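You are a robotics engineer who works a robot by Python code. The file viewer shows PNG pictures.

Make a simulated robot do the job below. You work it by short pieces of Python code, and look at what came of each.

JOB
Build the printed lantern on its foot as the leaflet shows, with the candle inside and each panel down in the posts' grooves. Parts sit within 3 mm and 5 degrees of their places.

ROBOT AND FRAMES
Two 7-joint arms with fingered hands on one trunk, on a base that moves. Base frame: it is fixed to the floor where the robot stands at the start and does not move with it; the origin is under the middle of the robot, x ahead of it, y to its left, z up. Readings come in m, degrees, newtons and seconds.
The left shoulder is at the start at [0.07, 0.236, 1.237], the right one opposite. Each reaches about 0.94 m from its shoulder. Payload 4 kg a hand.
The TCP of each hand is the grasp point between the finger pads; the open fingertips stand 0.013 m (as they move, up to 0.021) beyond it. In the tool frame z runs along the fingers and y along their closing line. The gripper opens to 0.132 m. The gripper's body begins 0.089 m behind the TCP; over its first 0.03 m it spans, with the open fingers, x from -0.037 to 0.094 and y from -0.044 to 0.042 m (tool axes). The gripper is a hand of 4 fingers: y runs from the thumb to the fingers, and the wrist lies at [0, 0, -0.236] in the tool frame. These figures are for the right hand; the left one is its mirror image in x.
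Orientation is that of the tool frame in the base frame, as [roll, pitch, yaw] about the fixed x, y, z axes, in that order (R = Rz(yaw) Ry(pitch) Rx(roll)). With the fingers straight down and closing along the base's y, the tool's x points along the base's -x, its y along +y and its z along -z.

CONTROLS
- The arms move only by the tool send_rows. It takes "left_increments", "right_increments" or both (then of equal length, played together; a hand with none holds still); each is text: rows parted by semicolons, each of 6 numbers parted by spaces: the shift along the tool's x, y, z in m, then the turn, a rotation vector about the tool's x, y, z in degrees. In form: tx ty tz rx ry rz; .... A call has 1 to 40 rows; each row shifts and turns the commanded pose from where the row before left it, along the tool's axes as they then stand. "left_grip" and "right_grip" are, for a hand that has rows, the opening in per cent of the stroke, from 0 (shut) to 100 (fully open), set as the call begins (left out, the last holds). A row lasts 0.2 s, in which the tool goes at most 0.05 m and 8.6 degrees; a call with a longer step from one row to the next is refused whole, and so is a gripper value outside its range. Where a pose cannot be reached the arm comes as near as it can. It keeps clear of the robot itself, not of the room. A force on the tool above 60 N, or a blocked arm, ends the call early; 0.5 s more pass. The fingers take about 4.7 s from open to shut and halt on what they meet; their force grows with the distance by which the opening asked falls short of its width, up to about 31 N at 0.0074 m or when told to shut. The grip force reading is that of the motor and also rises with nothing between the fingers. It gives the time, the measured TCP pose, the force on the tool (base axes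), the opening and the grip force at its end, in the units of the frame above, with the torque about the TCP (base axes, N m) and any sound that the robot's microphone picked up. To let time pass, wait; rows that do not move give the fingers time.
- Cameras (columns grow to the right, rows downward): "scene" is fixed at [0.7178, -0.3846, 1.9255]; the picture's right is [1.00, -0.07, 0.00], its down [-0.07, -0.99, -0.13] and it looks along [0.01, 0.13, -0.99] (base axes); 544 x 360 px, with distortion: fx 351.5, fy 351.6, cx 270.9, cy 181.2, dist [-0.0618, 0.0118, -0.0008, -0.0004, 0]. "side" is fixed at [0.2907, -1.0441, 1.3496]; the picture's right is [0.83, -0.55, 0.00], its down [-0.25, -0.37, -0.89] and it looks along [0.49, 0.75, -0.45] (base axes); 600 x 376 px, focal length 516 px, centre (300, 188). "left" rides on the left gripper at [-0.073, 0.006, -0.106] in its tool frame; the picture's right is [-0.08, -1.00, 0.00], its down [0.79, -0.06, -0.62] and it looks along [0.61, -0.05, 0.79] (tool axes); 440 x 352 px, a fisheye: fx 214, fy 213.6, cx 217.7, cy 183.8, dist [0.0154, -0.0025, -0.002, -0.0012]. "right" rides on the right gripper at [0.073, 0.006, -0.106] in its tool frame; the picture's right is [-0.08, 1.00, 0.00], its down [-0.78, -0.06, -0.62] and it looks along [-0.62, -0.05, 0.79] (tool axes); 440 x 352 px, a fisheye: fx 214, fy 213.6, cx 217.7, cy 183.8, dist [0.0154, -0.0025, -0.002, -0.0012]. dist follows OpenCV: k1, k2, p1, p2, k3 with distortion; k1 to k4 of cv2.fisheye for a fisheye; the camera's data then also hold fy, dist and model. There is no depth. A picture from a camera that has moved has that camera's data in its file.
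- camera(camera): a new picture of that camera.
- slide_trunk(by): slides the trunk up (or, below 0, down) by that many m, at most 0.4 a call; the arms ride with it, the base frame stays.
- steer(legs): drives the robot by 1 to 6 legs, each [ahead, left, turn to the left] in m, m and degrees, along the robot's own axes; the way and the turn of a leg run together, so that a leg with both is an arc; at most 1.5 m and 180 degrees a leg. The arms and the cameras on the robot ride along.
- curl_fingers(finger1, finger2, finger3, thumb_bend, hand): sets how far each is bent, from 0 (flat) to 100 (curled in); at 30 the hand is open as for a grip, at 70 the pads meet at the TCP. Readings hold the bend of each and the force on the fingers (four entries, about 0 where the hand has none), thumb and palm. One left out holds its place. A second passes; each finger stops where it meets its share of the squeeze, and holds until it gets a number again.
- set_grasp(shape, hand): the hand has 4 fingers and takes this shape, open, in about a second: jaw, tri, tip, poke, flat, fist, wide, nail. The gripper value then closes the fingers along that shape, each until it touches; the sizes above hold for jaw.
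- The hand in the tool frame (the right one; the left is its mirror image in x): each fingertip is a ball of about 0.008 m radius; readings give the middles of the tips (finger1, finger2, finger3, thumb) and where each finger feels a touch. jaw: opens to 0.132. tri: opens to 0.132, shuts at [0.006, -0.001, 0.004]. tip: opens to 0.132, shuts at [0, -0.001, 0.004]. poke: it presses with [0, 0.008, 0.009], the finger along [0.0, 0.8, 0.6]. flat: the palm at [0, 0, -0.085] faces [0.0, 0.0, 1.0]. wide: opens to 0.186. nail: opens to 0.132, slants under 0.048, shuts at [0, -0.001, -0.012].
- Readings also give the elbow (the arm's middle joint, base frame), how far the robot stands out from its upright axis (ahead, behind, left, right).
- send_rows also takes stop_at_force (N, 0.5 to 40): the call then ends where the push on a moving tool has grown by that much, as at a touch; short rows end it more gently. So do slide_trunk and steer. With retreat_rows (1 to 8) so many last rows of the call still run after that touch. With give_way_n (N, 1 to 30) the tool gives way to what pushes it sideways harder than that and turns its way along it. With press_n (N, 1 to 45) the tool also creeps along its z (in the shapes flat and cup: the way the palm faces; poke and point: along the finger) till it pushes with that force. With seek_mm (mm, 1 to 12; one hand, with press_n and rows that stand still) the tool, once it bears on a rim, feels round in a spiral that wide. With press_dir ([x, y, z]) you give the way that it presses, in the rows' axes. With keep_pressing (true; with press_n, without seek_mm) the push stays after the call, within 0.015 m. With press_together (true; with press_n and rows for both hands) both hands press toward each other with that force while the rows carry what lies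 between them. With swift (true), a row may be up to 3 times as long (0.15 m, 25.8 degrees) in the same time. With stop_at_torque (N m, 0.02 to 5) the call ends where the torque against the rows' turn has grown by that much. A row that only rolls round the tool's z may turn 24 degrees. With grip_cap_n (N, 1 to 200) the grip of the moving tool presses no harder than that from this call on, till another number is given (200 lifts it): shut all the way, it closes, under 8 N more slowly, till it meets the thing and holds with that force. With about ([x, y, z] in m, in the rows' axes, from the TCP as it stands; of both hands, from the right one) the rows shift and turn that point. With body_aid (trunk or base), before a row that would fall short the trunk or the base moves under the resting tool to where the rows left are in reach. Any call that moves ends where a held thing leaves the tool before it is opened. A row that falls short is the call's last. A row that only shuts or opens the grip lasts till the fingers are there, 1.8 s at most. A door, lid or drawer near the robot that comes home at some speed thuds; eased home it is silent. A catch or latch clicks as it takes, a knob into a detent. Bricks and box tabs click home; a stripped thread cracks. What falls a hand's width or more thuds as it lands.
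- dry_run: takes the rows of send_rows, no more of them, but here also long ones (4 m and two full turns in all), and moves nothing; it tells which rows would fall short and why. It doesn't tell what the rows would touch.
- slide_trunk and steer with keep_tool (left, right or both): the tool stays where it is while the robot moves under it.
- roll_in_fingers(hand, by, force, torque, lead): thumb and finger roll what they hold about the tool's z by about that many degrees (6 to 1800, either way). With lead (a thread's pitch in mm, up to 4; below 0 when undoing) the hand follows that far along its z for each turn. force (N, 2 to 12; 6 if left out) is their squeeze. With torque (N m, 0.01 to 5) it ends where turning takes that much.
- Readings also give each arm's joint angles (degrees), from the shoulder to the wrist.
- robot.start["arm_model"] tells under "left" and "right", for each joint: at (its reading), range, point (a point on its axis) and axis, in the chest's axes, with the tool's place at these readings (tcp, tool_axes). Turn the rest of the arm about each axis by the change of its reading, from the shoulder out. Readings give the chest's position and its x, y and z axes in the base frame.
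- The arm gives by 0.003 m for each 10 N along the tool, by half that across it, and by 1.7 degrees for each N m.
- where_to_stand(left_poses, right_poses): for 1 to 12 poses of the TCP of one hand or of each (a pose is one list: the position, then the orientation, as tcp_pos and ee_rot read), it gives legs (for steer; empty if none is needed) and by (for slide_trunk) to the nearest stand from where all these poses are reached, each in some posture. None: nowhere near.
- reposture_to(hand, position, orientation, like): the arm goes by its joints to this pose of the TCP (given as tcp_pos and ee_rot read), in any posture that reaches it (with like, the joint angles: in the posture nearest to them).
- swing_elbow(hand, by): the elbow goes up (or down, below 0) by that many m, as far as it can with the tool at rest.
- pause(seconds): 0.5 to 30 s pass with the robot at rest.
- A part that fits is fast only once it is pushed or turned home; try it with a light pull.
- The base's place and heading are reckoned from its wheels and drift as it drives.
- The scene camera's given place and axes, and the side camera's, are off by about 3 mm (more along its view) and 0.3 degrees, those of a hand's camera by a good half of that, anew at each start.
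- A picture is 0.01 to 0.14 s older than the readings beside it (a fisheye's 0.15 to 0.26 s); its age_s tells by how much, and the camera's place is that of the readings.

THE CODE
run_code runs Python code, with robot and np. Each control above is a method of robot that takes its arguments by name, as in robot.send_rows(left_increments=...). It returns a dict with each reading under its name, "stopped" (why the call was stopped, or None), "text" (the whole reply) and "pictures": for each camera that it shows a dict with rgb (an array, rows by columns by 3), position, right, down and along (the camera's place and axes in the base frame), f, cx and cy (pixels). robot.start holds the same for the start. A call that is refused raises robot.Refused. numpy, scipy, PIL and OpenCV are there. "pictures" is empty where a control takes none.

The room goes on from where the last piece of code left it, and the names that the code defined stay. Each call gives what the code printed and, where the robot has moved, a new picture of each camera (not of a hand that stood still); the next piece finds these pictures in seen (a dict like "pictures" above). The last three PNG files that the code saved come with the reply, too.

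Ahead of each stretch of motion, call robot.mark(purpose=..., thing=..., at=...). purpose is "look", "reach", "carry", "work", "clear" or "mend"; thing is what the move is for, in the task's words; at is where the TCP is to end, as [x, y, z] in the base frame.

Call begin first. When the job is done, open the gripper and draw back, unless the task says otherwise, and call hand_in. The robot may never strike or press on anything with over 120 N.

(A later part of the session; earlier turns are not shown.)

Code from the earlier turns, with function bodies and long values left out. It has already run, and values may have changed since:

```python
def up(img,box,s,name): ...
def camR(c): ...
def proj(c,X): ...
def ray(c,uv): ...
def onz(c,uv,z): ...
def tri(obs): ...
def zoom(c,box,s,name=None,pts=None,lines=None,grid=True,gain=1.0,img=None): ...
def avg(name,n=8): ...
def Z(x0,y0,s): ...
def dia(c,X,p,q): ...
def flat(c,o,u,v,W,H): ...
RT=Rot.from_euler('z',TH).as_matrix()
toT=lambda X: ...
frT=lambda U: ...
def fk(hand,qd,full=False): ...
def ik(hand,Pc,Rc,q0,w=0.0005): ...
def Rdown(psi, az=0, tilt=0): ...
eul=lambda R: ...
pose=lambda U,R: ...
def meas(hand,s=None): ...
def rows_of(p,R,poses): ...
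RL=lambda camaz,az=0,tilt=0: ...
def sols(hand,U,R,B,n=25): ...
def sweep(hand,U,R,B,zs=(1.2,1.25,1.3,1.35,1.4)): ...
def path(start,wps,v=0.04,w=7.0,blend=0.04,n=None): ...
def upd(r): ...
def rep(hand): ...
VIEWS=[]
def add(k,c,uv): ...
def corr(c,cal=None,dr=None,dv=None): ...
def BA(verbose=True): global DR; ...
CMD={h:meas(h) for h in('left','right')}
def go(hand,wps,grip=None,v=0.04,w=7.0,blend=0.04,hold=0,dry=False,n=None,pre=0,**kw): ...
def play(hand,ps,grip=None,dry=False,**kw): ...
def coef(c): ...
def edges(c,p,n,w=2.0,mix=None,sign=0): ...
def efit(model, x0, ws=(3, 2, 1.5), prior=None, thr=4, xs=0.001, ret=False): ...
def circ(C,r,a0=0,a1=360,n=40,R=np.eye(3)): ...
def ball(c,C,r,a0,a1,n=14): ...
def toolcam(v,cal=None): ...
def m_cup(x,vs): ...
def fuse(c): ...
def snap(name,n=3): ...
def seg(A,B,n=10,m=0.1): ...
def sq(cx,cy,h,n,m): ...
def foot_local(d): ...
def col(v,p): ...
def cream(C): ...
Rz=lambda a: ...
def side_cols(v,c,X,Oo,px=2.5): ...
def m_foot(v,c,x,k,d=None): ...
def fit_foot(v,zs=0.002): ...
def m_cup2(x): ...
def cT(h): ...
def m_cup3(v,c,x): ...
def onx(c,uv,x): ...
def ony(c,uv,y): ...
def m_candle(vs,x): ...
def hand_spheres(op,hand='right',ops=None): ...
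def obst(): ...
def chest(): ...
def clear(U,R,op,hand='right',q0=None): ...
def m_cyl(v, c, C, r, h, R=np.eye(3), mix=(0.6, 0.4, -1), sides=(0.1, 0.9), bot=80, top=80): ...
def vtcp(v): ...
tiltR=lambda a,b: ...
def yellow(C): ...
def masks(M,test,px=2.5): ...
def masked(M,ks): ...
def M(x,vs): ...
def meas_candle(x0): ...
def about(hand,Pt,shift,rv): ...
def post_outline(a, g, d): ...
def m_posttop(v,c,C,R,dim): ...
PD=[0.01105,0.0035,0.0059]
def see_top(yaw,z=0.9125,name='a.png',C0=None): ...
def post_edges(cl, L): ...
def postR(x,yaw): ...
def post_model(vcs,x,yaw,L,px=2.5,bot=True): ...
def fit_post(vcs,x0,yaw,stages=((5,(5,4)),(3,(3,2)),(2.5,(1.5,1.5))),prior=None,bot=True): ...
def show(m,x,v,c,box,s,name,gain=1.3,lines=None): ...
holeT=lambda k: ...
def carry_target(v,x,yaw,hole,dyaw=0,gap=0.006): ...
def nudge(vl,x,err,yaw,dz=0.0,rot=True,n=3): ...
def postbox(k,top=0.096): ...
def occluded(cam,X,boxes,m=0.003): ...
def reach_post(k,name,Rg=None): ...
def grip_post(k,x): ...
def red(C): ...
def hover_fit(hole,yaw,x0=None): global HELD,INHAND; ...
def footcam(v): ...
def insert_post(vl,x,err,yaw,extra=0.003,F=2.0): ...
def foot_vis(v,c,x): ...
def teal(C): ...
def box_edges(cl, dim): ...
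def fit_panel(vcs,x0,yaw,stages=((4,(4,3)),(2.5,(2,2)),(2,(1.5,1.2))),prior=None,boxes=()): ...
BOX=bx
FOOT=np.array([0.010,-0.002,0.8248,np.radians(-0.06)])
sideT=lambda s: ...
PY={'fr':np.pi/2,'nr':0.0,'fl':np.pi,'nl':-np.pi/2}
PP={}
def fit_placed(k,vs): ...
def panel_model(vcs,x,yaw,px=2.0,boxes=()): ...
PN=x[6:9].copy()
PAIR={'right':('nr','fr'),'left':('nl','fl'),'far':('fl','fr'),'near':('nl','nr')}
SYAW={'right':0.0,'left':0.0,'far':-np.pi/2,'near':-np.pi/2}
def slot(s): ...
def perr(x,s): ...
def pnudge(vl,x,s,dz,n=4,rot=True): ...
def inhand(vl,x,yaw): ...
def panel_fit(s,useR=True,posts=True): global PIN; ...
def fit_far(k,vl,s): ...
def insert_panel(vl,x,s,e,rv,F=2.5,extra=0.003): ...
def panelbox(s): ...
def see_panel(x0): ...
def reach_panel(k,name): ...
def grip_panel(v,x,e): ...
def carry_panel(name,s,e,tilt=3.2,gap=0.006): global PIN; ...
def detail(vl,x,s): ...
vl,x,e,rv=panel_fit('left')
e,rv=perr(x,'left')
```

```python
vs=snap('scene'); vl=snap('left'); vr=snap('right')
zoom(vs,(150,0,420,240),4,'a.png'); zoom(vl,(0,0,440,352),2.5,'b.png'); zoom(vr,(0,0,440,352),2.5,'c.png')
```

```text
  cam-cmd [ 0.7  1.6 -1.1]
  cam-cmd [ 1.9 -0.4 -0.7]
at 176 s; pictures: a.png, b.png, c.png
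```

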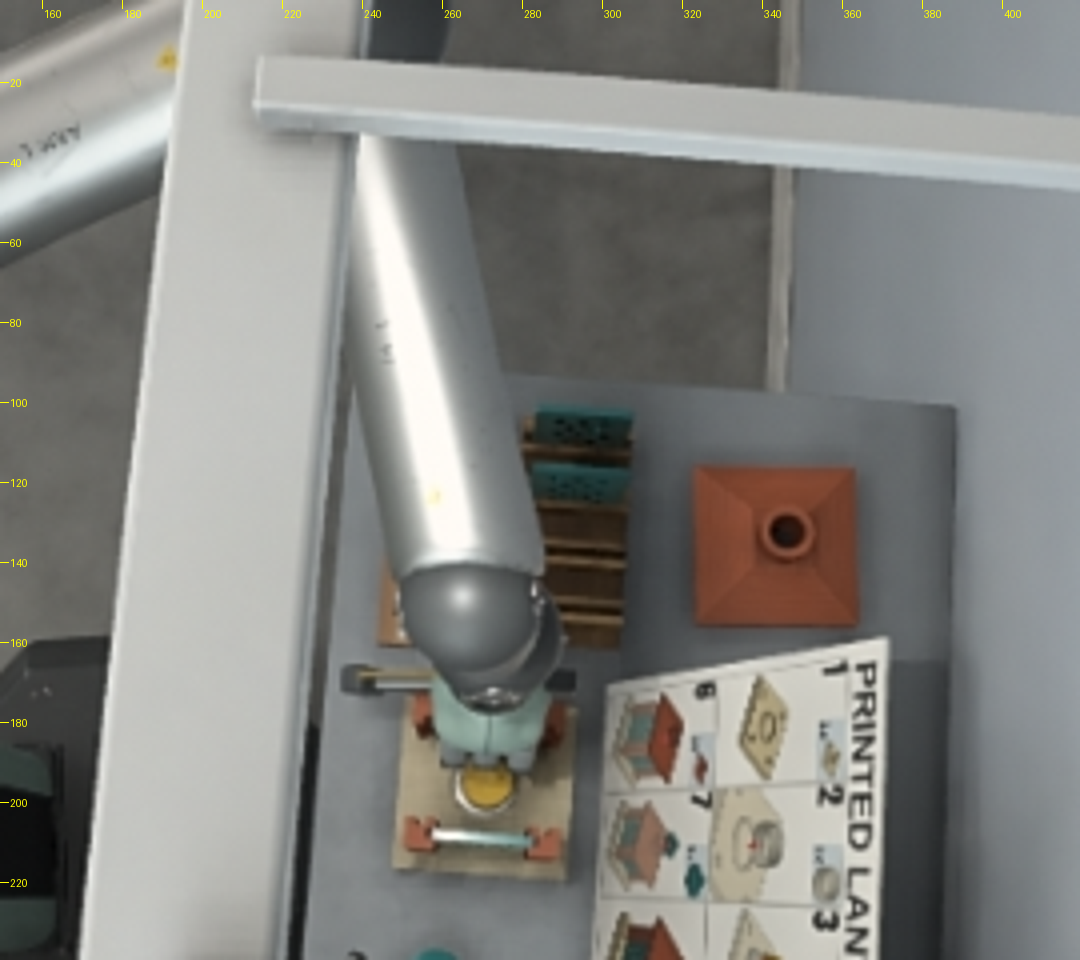

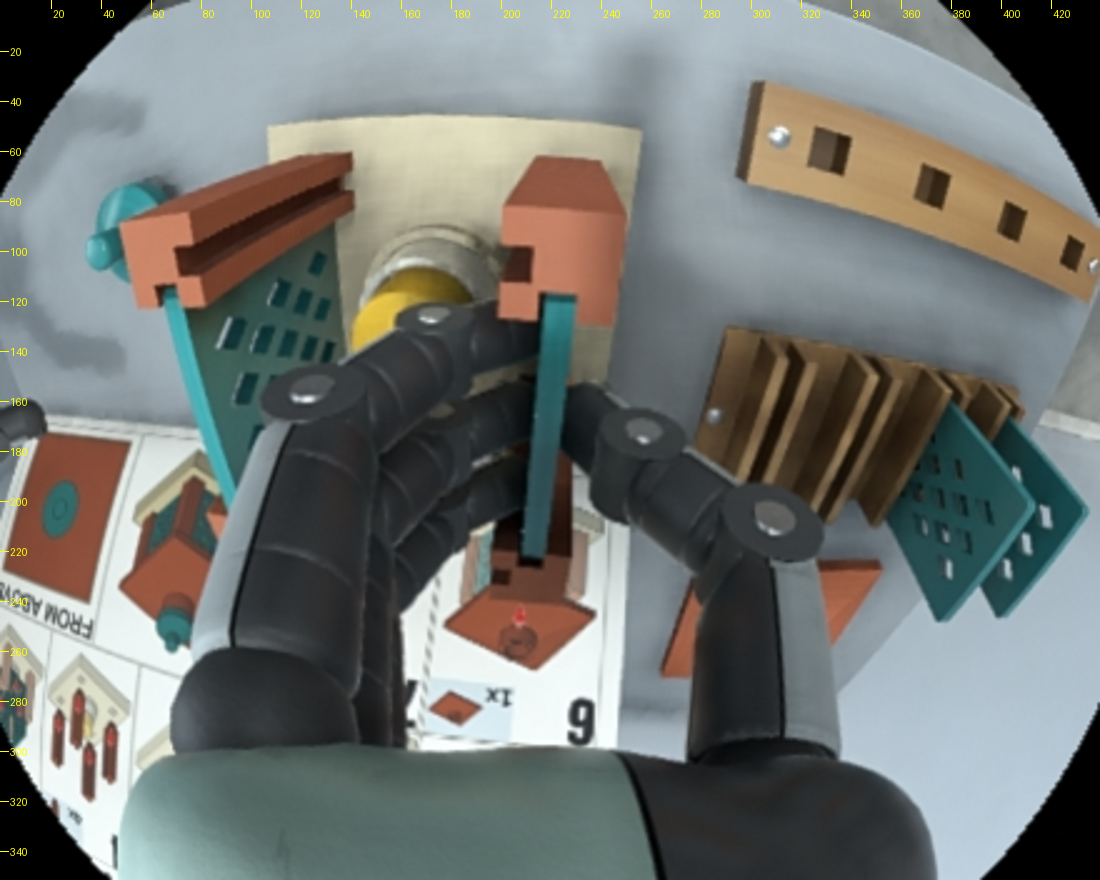

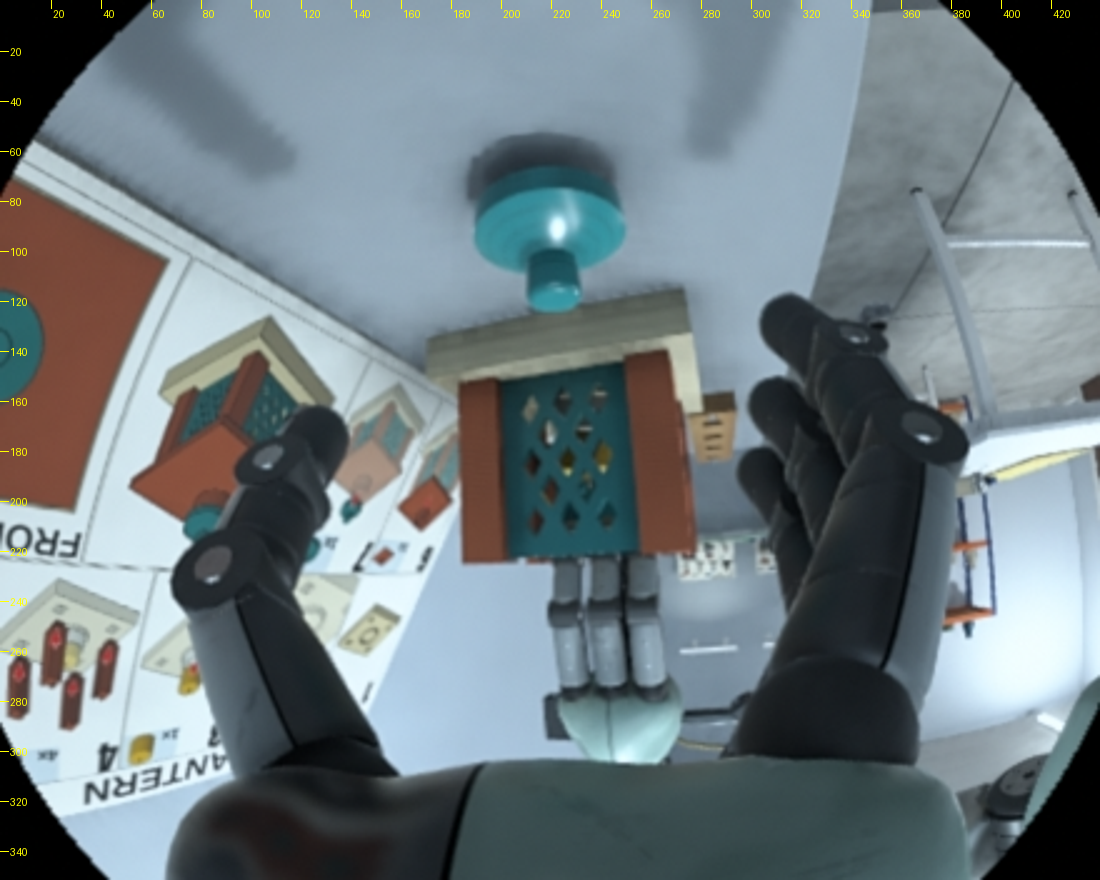

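```python
BOX.append(panelbox('left'))
for s in('far','near'):
    Rt=RT@Rz(SYAW[s])@tiltR(np.radians(-3.2),0)@RT.T@RL(180)
    print(s,clear(sideT(s)+[0,0,0.085],Rt,0.024,'left'))
v,x,e=reach_panel(2,'third panel')
```

```text
far {'wall': 264, 'leaf': 63, 'strut': 242, 'tab': 95}
near {'wall': 352, 'leaf': 139, 'strut': 279, 'tab': 95}
left T [0.0097 0.0428 0.9105] psi 359.9 z [ 0.003 -0.058 -0.998] F [-0.7, 0.3, 0.4] w 0.0228 g 0.0 ff [0.0, 0.1, 0.1, 0.1, 0.0, 0.0]
  tips [[-0.0227, 0.0198, 0.0058], [-0.0001, 0.0194, 0.0058], [0.0225, 0.0198, 0.0055], [0.0, -0.021, 0.0037]] bend [63.0, 63.0, 63.0, 63.0]
  q [109.3, 17.7, -116.0, 112.3, -61.4, 9.7, 85.0] elbow [-0.08  0.31  1.34] stopped None t 177.3
  extra {'left_mean force': [0.2, -0.21, -0.18], 'right_mean force': [0.1, -0.1, 0.11]}
  meas-cmd [0.1 0.1 0.2] rot [-0.1 -0.2  0.1]
left T [0.0676 0.236  0.8922] psi 359.8 z [ 0.003 -0.004 -1.   ] F [-0.4, 0.4, -0.7] w 0.0231 g 0.1 ff [0.0, 0.1, 0.0, 0.0, 0.0, 0.1]
  tips [[-0.0227, 0.0198, 0.0058], [-0.0001, 0.0194, 0.0058], [0.0225, 0.0198, 0.0055], [0.0, -0.021, 0.0037]] bend [63.0, 63.0, 63.0, 63.0]
  q [109.5, 35.9, -124.4, 101.7, -64.4, 10.7, 55.4] elbow [-0.14  0.41  1.32] stopped None t 180.5
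  meas-cmd [ 1.6  1.1 -0.5] rot [-0.2 -0.2  0.2]
  cam-cmd [2.8 1.7 0.1]
panel top [ 67.  235.9 898.5] tilt/yaw [1.2 0.  0.3] bottom [ 67.  237.9 805.9] [] rms 0.64 113 [0.1 0.1 0.2 1.4 0.5 1.6]
in tool [-1.3  0.3 -6. ]
at 180 s; pictures: scene, left, side, c.png
```

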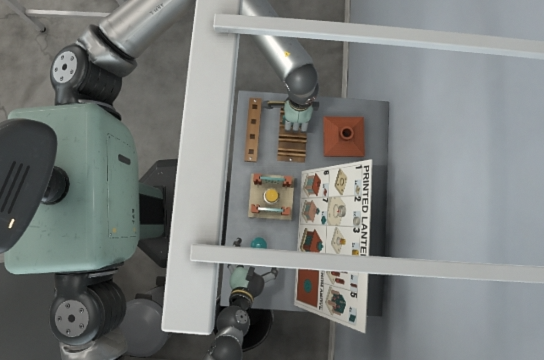

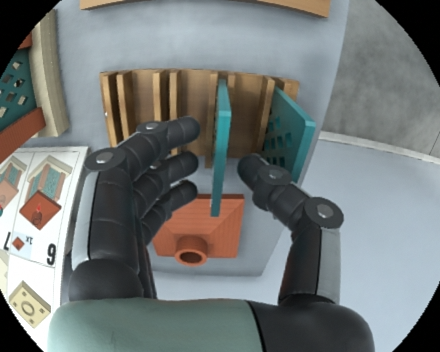

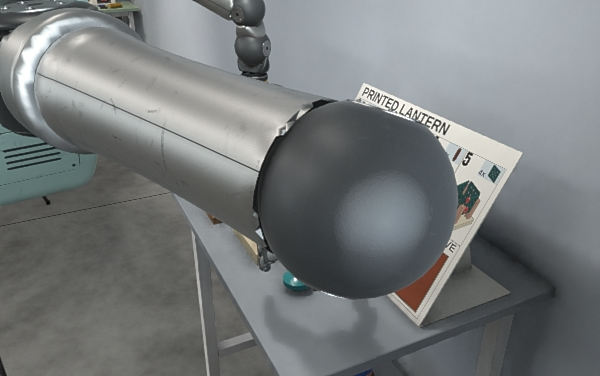

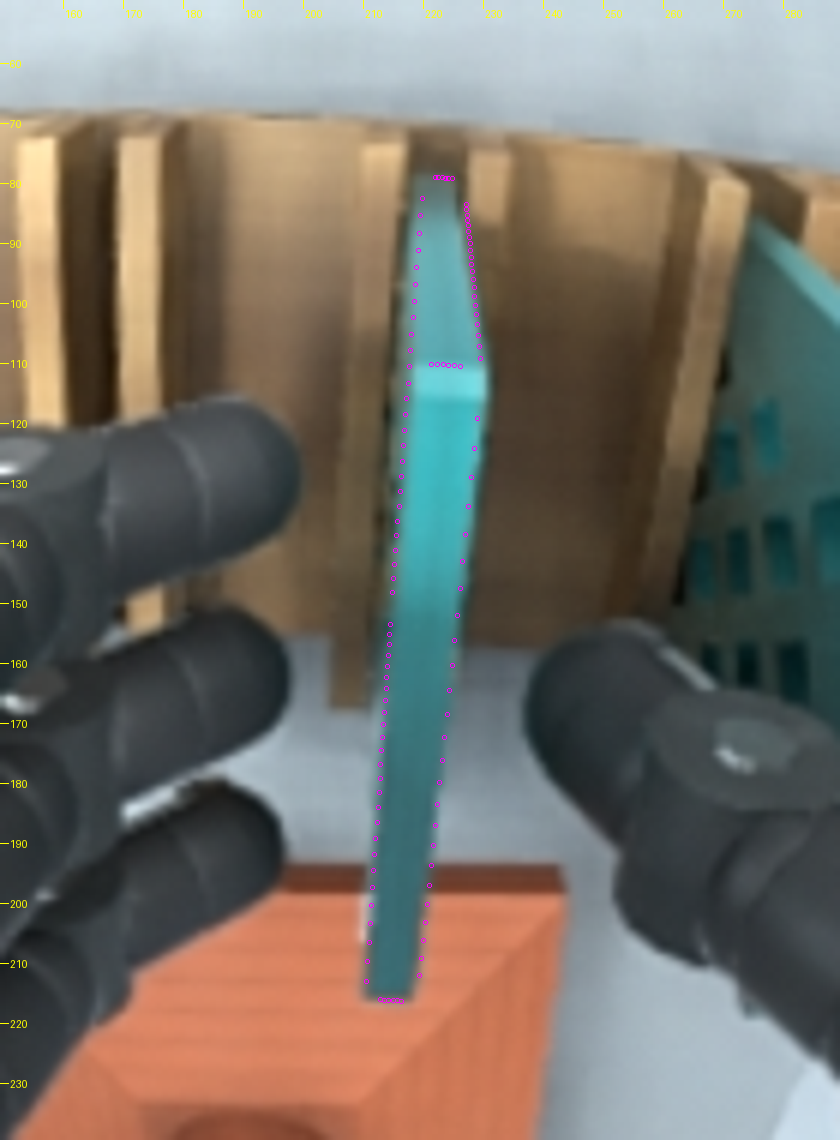

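```python
VROOF=[v]
go('left',[(cT('left')+vtcp(v)[1]@np.array([-0.0015,0,0]),CMD['left'][1])],n=1,hold=4,grip=0,grip_cap_n=15)
v,x,e=see_panel(list(x[:3])+[0,0,0]); VROOF.append(v)
print(PD)
# dry check of the carry
s='far';u0=cT('left'); R0=CMD['left'][1]; Rt=Rz(SYAW[s])@tiltR(np.radians(-3.2),0)@RT.T@RL(180); uh=sideT(s)+[0,0,0.096+PN[2]+0.006-0.006]; zc=uh[2]+0.016
go('left',[([u0[0],u0[1],0.94],R0),([u0[0],u0[1],zc],R0),([uh[0],uh[1],zc],RT@Rt),(uh,RT@Rt),(uh-[0,0,0.1],RT@Rt)],v=0.026,w=8,blend=0.035,dry=True)
```

```text
left T [0.0653 0.2357 0.8917] psi 359.8 z [ 0.003 -0.004 -1.   ] F [-0.2, -0.5, -0.2] w 0.0009 g 15.1 ff [3.0, 3.4, 1.9, 0.1, 8.2, 0.1]
  tips [[-0.0224, 0.0075, 0.0059], [-0.0002, 0.0072, 0.0052], [0.0228, 0.008, 0.005], [0.0006, -0.0116, 0.0047]] bend [70.0, 70.0, 70.0, 69.0]
  q [109.5, 36.1, -124.4, 102.2, -64.4, 10.5, 55.6] elbow [-0.14  0.41  1.32] stopped None t 181.9
  extra {'left_mean force': [-0.11, 0.15, 0.17], 'left_touch': [[-0.0227, 0.0012, 0.0056], [-0.0002, 0.0005, 0.0058], [0.0228, 0.0018, 0.0048], [0.0002, -0.0046, 0.0039]], 'right_mean force': [-0.14, 0.05, -0.03]}
  meas-cmd [ 0.8  0.8 -1. ] rot [-0.2 -0.2  0.2]
  cam-cmd [ 0.9  1.2 -1.5]
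panel top [ 65.9 238.  897.7] tilt/yaw [-1.1  0.  -0.8] bottom [ 65.8 236.2 805. ] [] rms 0.23 79 [0.1 0.  0.2 1.4 0.5 1.5]
in tool [ 0.4 -2.1 -6.2]
[0.01105, 0.0035, 0.0059]
24 every row is in reach
left fingertips at the last pose, as now bent (base frame): [[0.778, -0.283, 0.907], [0.774, -0.306, 0.907], [0.77, -0.329, 0.908], [0.793, -0.308, 0.908]]
at 182 s; pictures: scene, left, side, c.png
```

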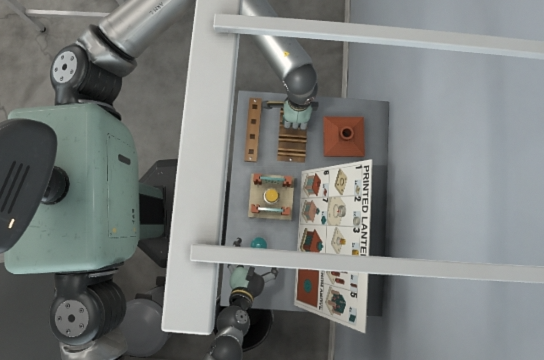

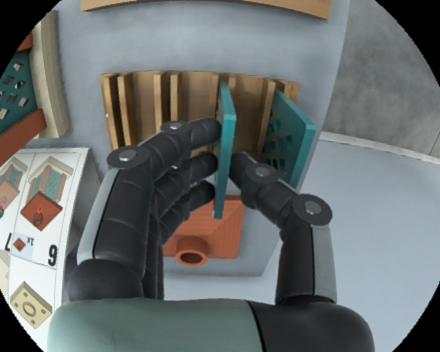

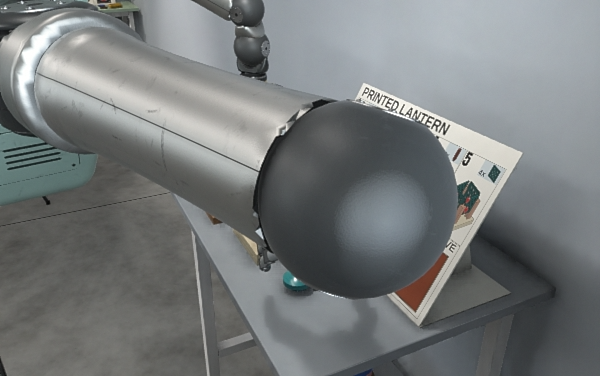

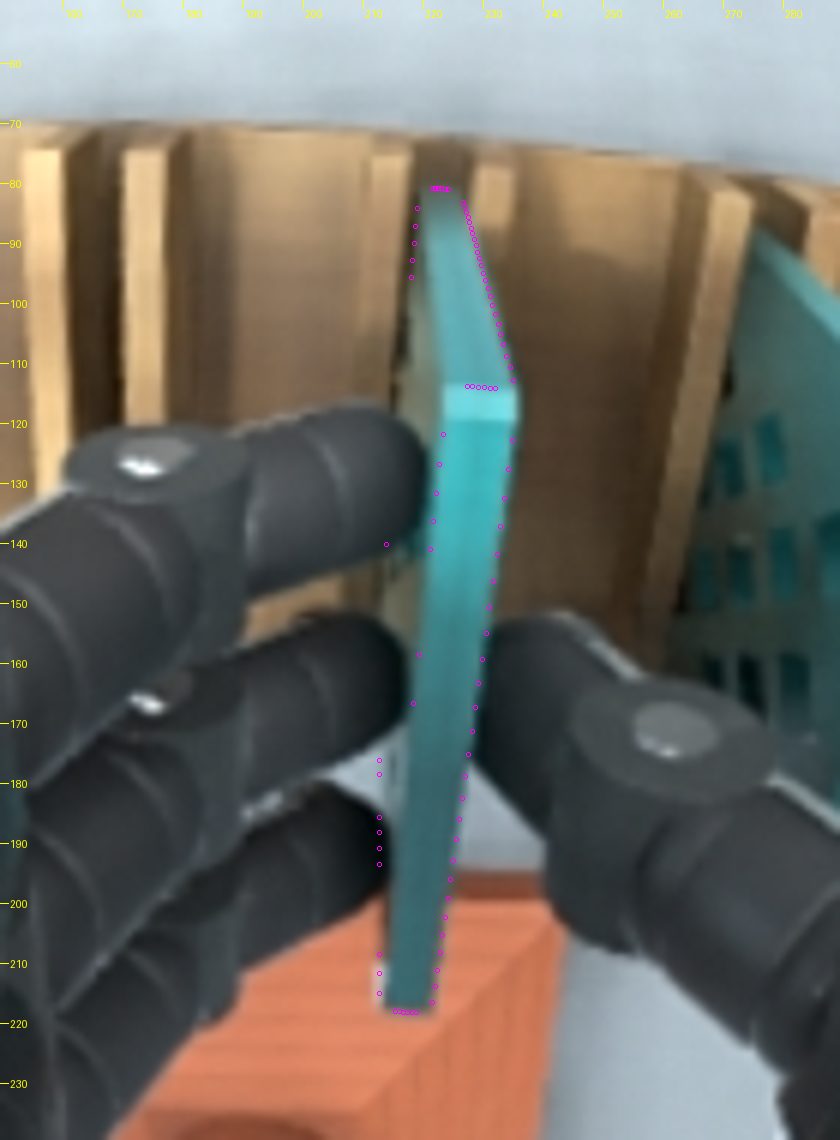

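```python
carry_panel('third panel','far',[0.0005,0,-0.006])
s='far'
vl,x,e,rv=panel_fit(s)
```

```text
left T [ 0.0541 -0.0025  1.0131] psi 270.1 z [-0.052 -0.002 -0.999] F [-0.4, -1.2, -1.2] w 0.0002 g 14.5 ff [5.1, 5.4, 4.8, 0.0, 15.3, 0.0]
  tips [[-0.0224, 0.0075, 0.0059], [-0.0002, 0.0072, 0.0052], [0.0228, 0.008, 0.005], [0.0004, -0.0113, 0.0037]] bend [70.0, 70.0, 70.0, 69.0]
  q [123.3, 4.7, -117.5, 96.6, -62.1, 33.0, -6.7] elbow [-0.1   0.23  1.42] stopped None t 186.2
  extra {'left_touch': [[-0.0223, 0.0009, 0.0055], [0.0003, 0.0016, 0.0047], [0.023, 0.0013, 0.0052], [-0.0005, -0.0042, 0.004]]}
  meas-cmd [ 0.3  0.2 -0.4] rot [-0.1 -0.2  0.3]
  cam-cmd [ 0.1 -0.9 -0.8]
  cam-cmd [ 2.  -0.  -0.5]
foot [ 9.200e-03 -5.000e-04  8.216e-01] yaw -0.22 rms 0.17 62 [0.09 0.09 0.38 1.69]
rightcam shift [-0.3  0.   1.   0. ] 0.13 57
panel top [ 45.4  -2.7 198.6] tilt/yaw [ 0.1 -1.3 -1.3] bottom [ 47.5  -2.6 105.9] [] rms 0.29 103 [0.  0.1 0.2 1.5 2.1 1.3]
panel top [ 45.5  -3.5 196.1] tilt/yaw [ 0.3 -1.  -1.5] bottom [ 47.1  -3.  103.4] [] rms 0.31 178 [0.  0.1 0.1 1.4 1.4 1. ]
fl post top [43.7 43.6 95.8] tilt/yaw [-0.  -0.  -0.6] L 97.8 shoulder [43.7 43.5 -2. ] rms 0.22 99 [0.  0.1 0.4 1.2 0.5 7.2]
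in hand [ 1.1 -0.1 -4.8]
BOTTOM - slot [ 2.6 -3.3  7.8] rot [ 0.3 -1.  -2.6]
at 186 s; pictures: scene, left, side, a.png, b.png
```

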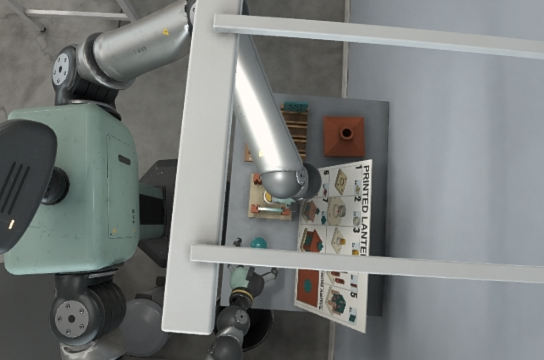

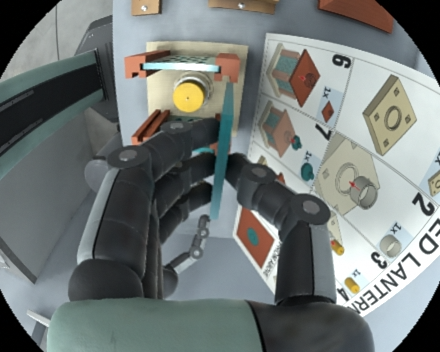

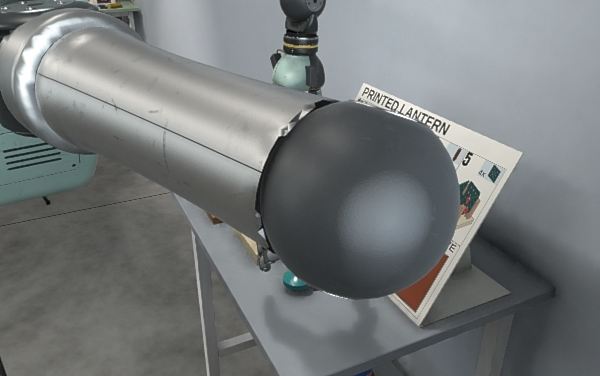

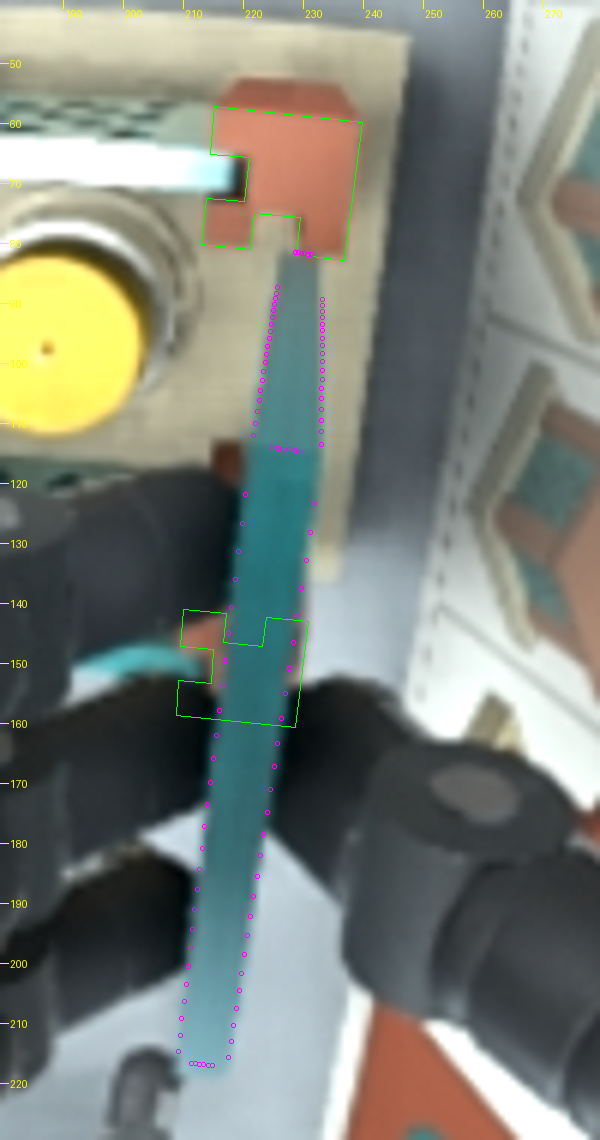

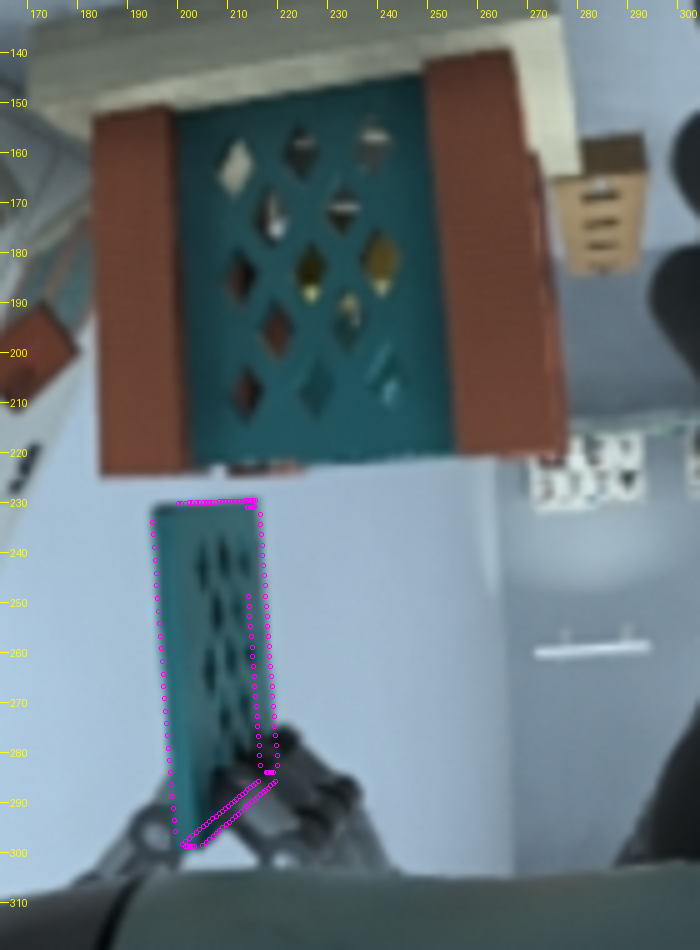

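```python
zoom(vl['fc'],(200,45,250,100),16,'a.png',gain=1.3)
zoom(vl['fc'],(195,125,245,175),16,'b.png',gain=1.5)
zoom(VIEWS[-1],(175,205,235,245),16,'c.png',gain=1.2)
```

```text
at 186 s; pictures: a.png, b.png, c.png
```

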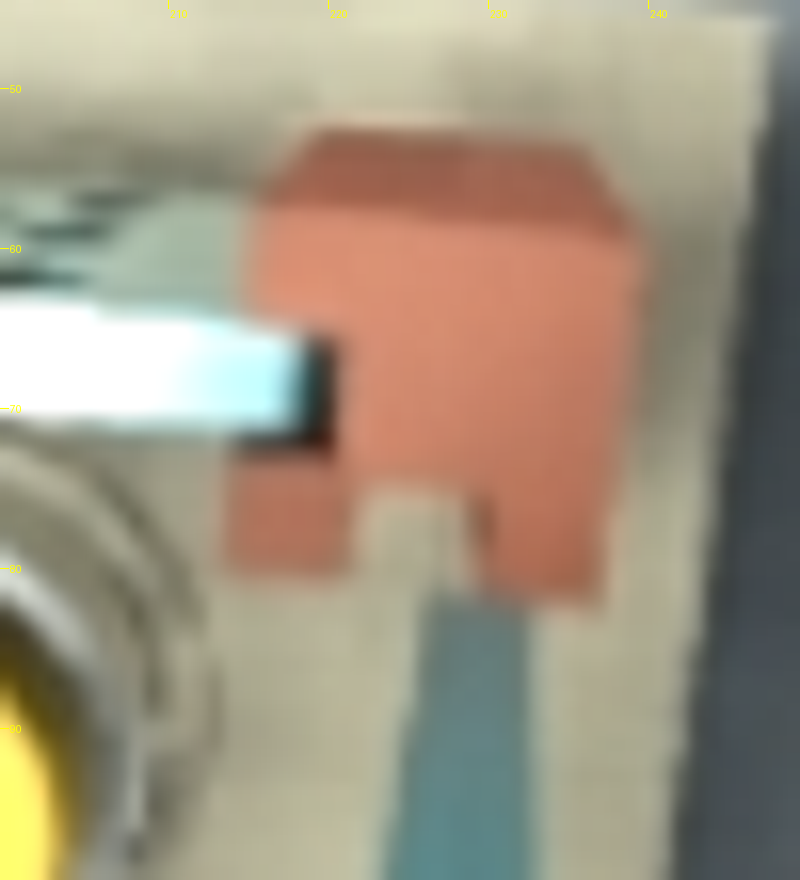

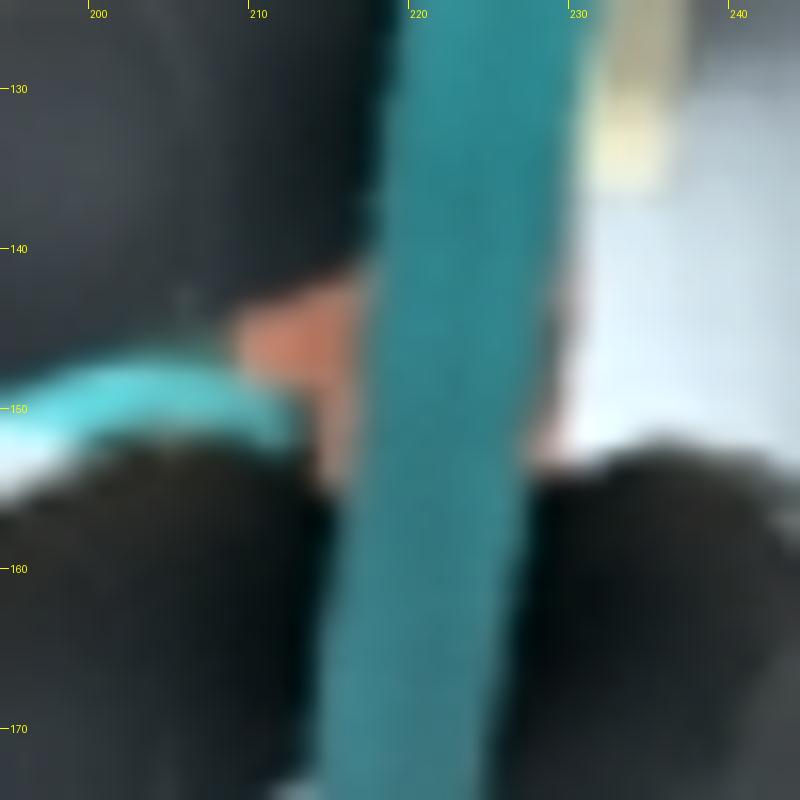

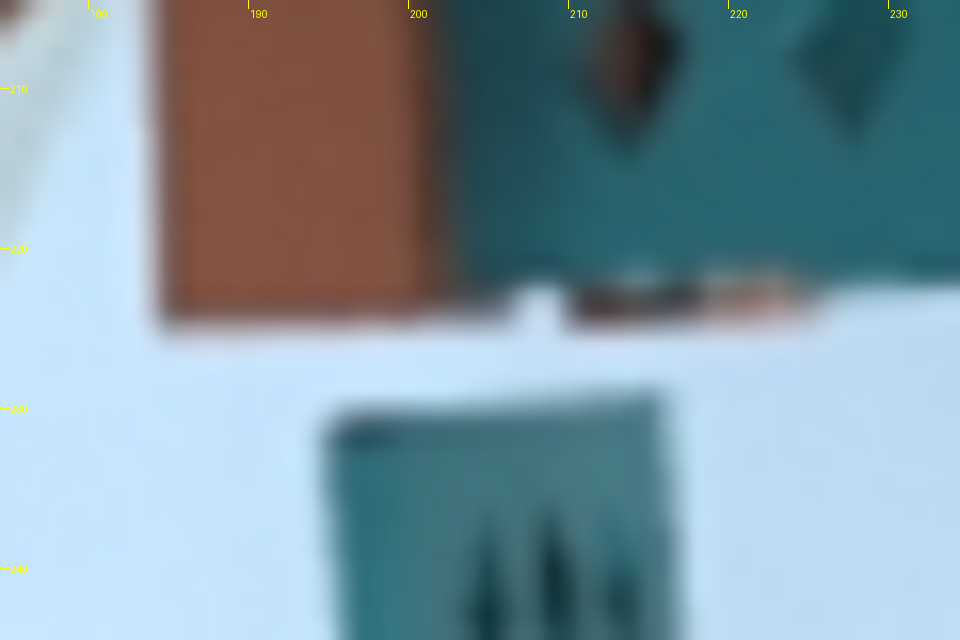

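```python
vr=VIEWS[-1]; cr=vr['fc']
xx=fit_far('fr',vl,s)
def postlines(k):
    o=np.c_[post_outline(*PD)[list(range(12))+[0]],np.zeros(13)]@postR(PP[k],PY[k]).T+PP[k][:3]
    h=PD[0]; L=[o]
    for a in(-1,1):
        for b in(-1,1):
            L.append(np.array([[a*h,b*h,-z] for z in np.linspace(0,0.096,8)])@postR(PP[k],PY[k]).T+PP[k][:3])
    return L
zoom(cr,(175,135,290,245),9,'c.png',gain=1.2,lines=postlines('fr')+postlines('nr'))
print(cr['position'])
```

```text
fr lateral 45.1 -> 45.7 rms 0.09 [5]
[-0.06719945 -0.29648334  0.1029179 ]
at 186 s; pictures: c.png
```

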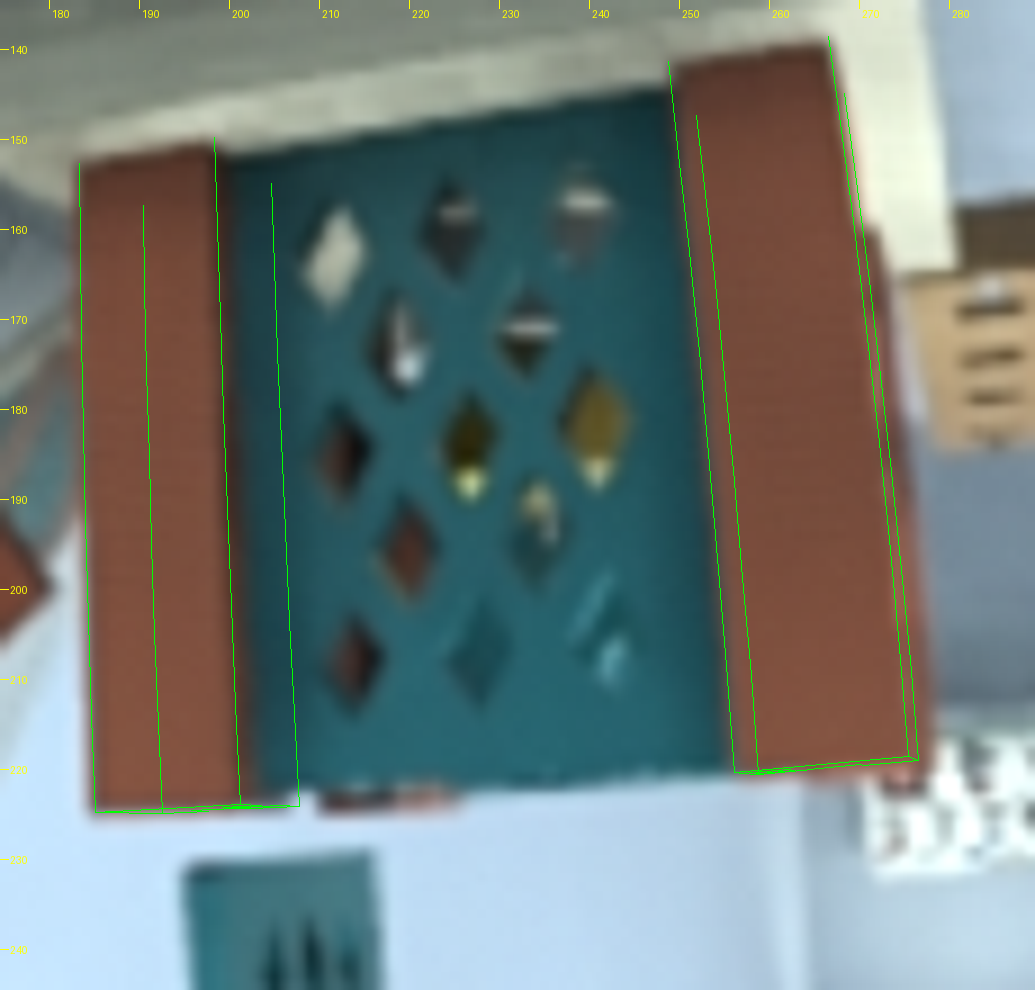

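```python
PP['fr'][0]=0.0452
pnudge(vl,x,s,0.003)
vl,x,e,rv=panel_fit(s); detail(vl,x,s); xx=fit_far('fr',vl,s)
```

```text
BOTTOM - slot [ 2.6 -3.3  7.8] rot [ 0.3 -1.  -2.7]
left T [5.2600e-02 3.0000e-04 1.0083e+00] psi 272.5 z [-0.066 -0.012 -0.998] F [0.0, -0.2, -0.7] w 0.0002 g 15.0 ff [5.1, 5.4, 4.9, 0.1, 15.2, 0.0]
  tips [[-0.0224, 0.0075, 0.0059], [-0.0002, 0.0072, 0.0052], [0.0228, 0.008, 0.005], [0.0004, -0.0113, 0.0037]] bend [70.0, 70.0, 70.0, 69.0]
  q [122.4, 5.7, -117.4, 96.9, -62.2, 32.7, -4.9] elbow [-0.1   0.23  1.41] stopped None t 187.4
  extra {'left_touch': [[-0.0236, 0.0018, 0.0047], [0.0003, 0.0024, 0.0048], [0.0229, 0.0025, 0.0044], [0.0003, -0.0039, 0.0039]]}
  meas-cmd [-0.1 -0.7 -0.4] rot [-0.17 -0.38  0.05]
  cam-cmd [-0.   0.1 -0.9]
  cam-cmd [ 1.7 -0.5 -0.6]
foot [ 0.0088 -0.0022  0.8245] yaw -0.16 rms 0.19 60 [0.09 0.1  0.37 1.89]
rightcam shift [-0.2  0.   0.9  0.1] 0.15 57
panel top [ 44.6   2.8 190.7] tilt/yaw [-0.2 -0.1  1. ] bottom [44.8  2.4 98.1] [] rms 0.27 108 [0.  0.1 0.2 1.5 1.7 1.3]
panel top [ 44.6   2.3 189.6] tilt/yaw [-0.1  0.   0.8] bottom [44.5  2.1 96.9] [] rms 0.30 187 [0.  0.1 0.1 1.5 1.4 1.1]
fl post top [44.  43.4 95.8] tilt/yaw [-0.   0.  -0.6] L 97.8 shoulder [43.9 43.3 -2. ] rms 0.20 100 [0.1 0.1 0.3 0.7 0.5 7. ]
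in hand [ 0.8  0.  -5.9]
BOTTOM - slot [-0.1  1.8  1.2] rot [-0.1  0.  -0.2]
fr lateral 45.2 -> 45.4 rms 0.42 [3]
at 187 s; pictures: scene, left, side, b.png, a.png
```

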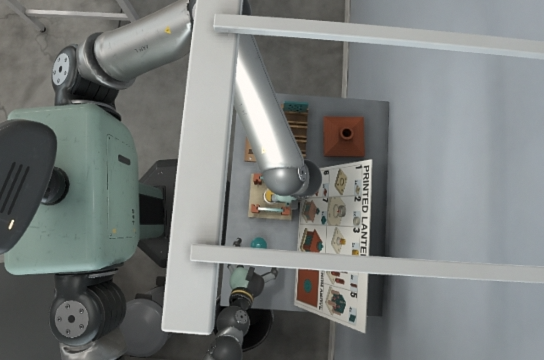

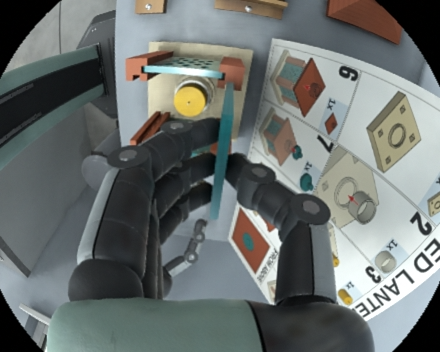

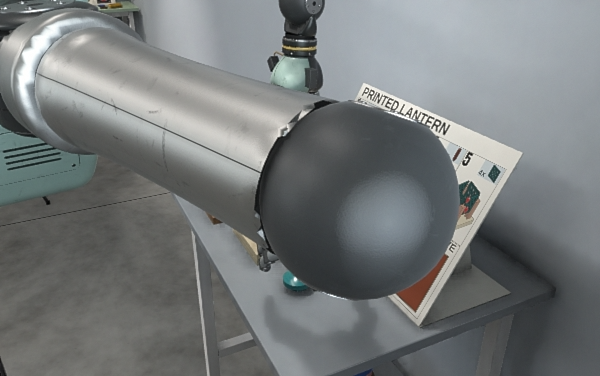

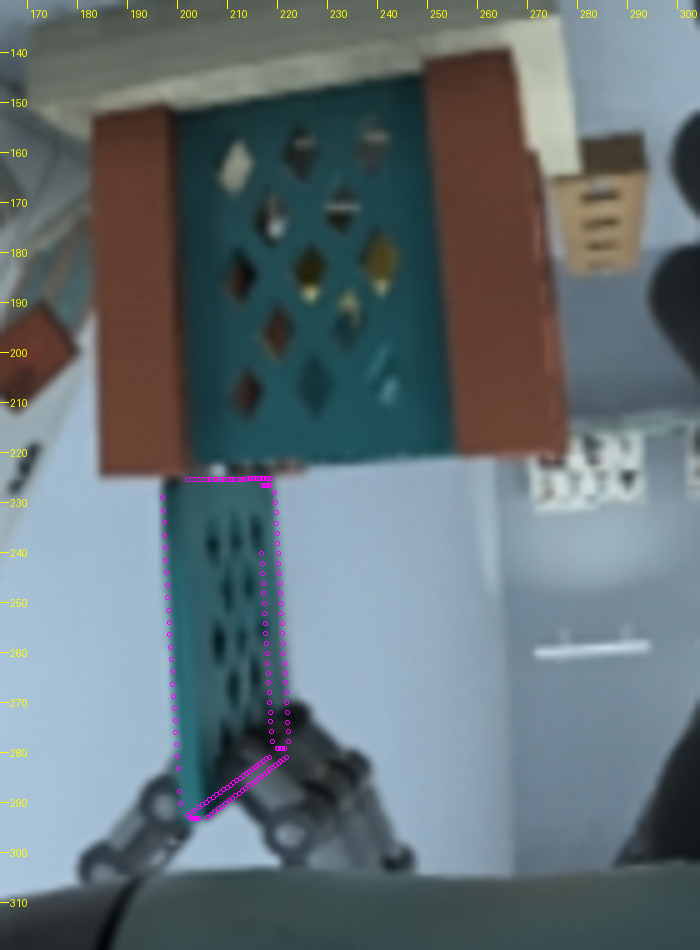

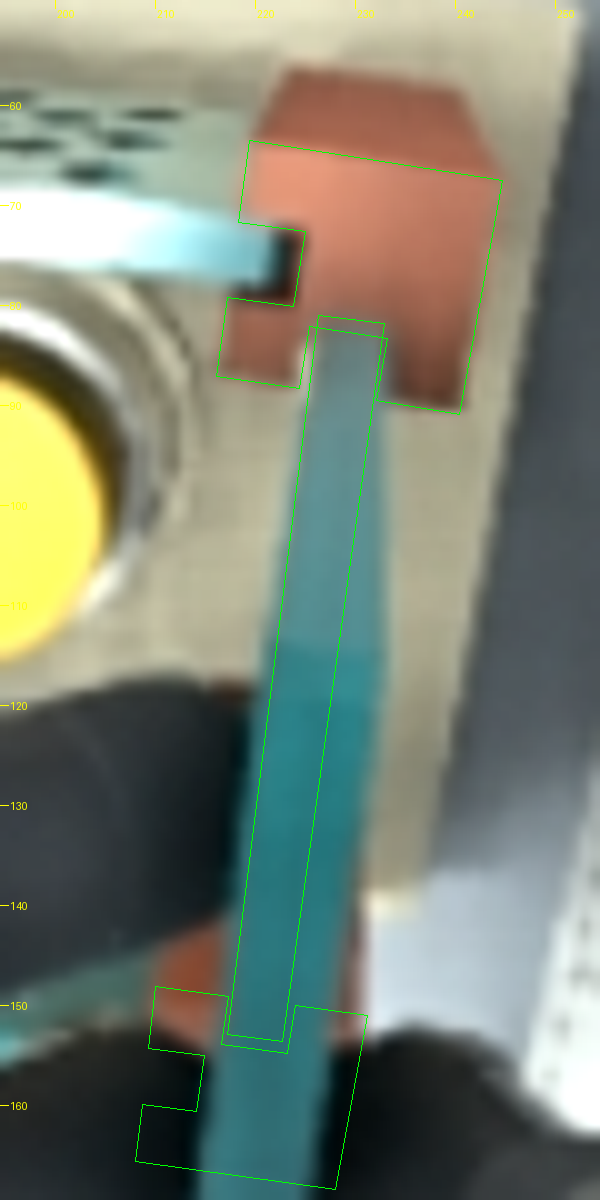

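```python
vl,vr,d=insert_panel(vl,x,s,np.array([0.0,0.0016,e[2]]),[0,0,0])
```

```text
left T [ 0.0529 -0.0011  0.9127] psi 272.5 z [-0.066 -0.008 -0.998] F [0.4, -0.6, -0.9] w 0.0005 g 15.2 ff [5.2, 5.8, 5.5, 0.1, 16.6, 0.0]
  tips [[-0.0224, 0.0075, 0.0059], [-0.0002, 0.0072, 0.0052], [0.0228, 0.008, 0.005], [0.0004, -0.0113, 0.0037]] bend [70.0, 70.0, 70.0, 69.0]
  q [112.7, 3.2, -122.3, 95.4, -57.1, 23.4, -4.1] elbow [-0.07  0.23  1.36] stopped stopped in row 27 (left hand): the force on the tool changed by as much as was asked; the commanded pose now lies on the row's line, as far along as the tool got t 193.4
  extra {'left_touch': [[-0.0225, 0.0008, 0.0052], [0.0003, 0.0006, 0.0053], [0.0231, 0.0027, 0.0037], [0.0003, -0.005, 0.004]], 'stopped in row 27 (left hand)': "the force on the tool changed by as much as was asked; the commanded pose now lies on the row's line, as far along as the tool got"}
  meas-cmd [ 0.2 -0.6  4.2] rot [ 0.03 -0.37  0.04]
  CMD reset
went down 95.6 of 97.2 mm
  cam-cmd [0.8 0.9 0.8]
  cam-cmd [ 1.9 -0.4 -0.7]
at 193 s; pictures: scene, left, side, a.png, b.png
```

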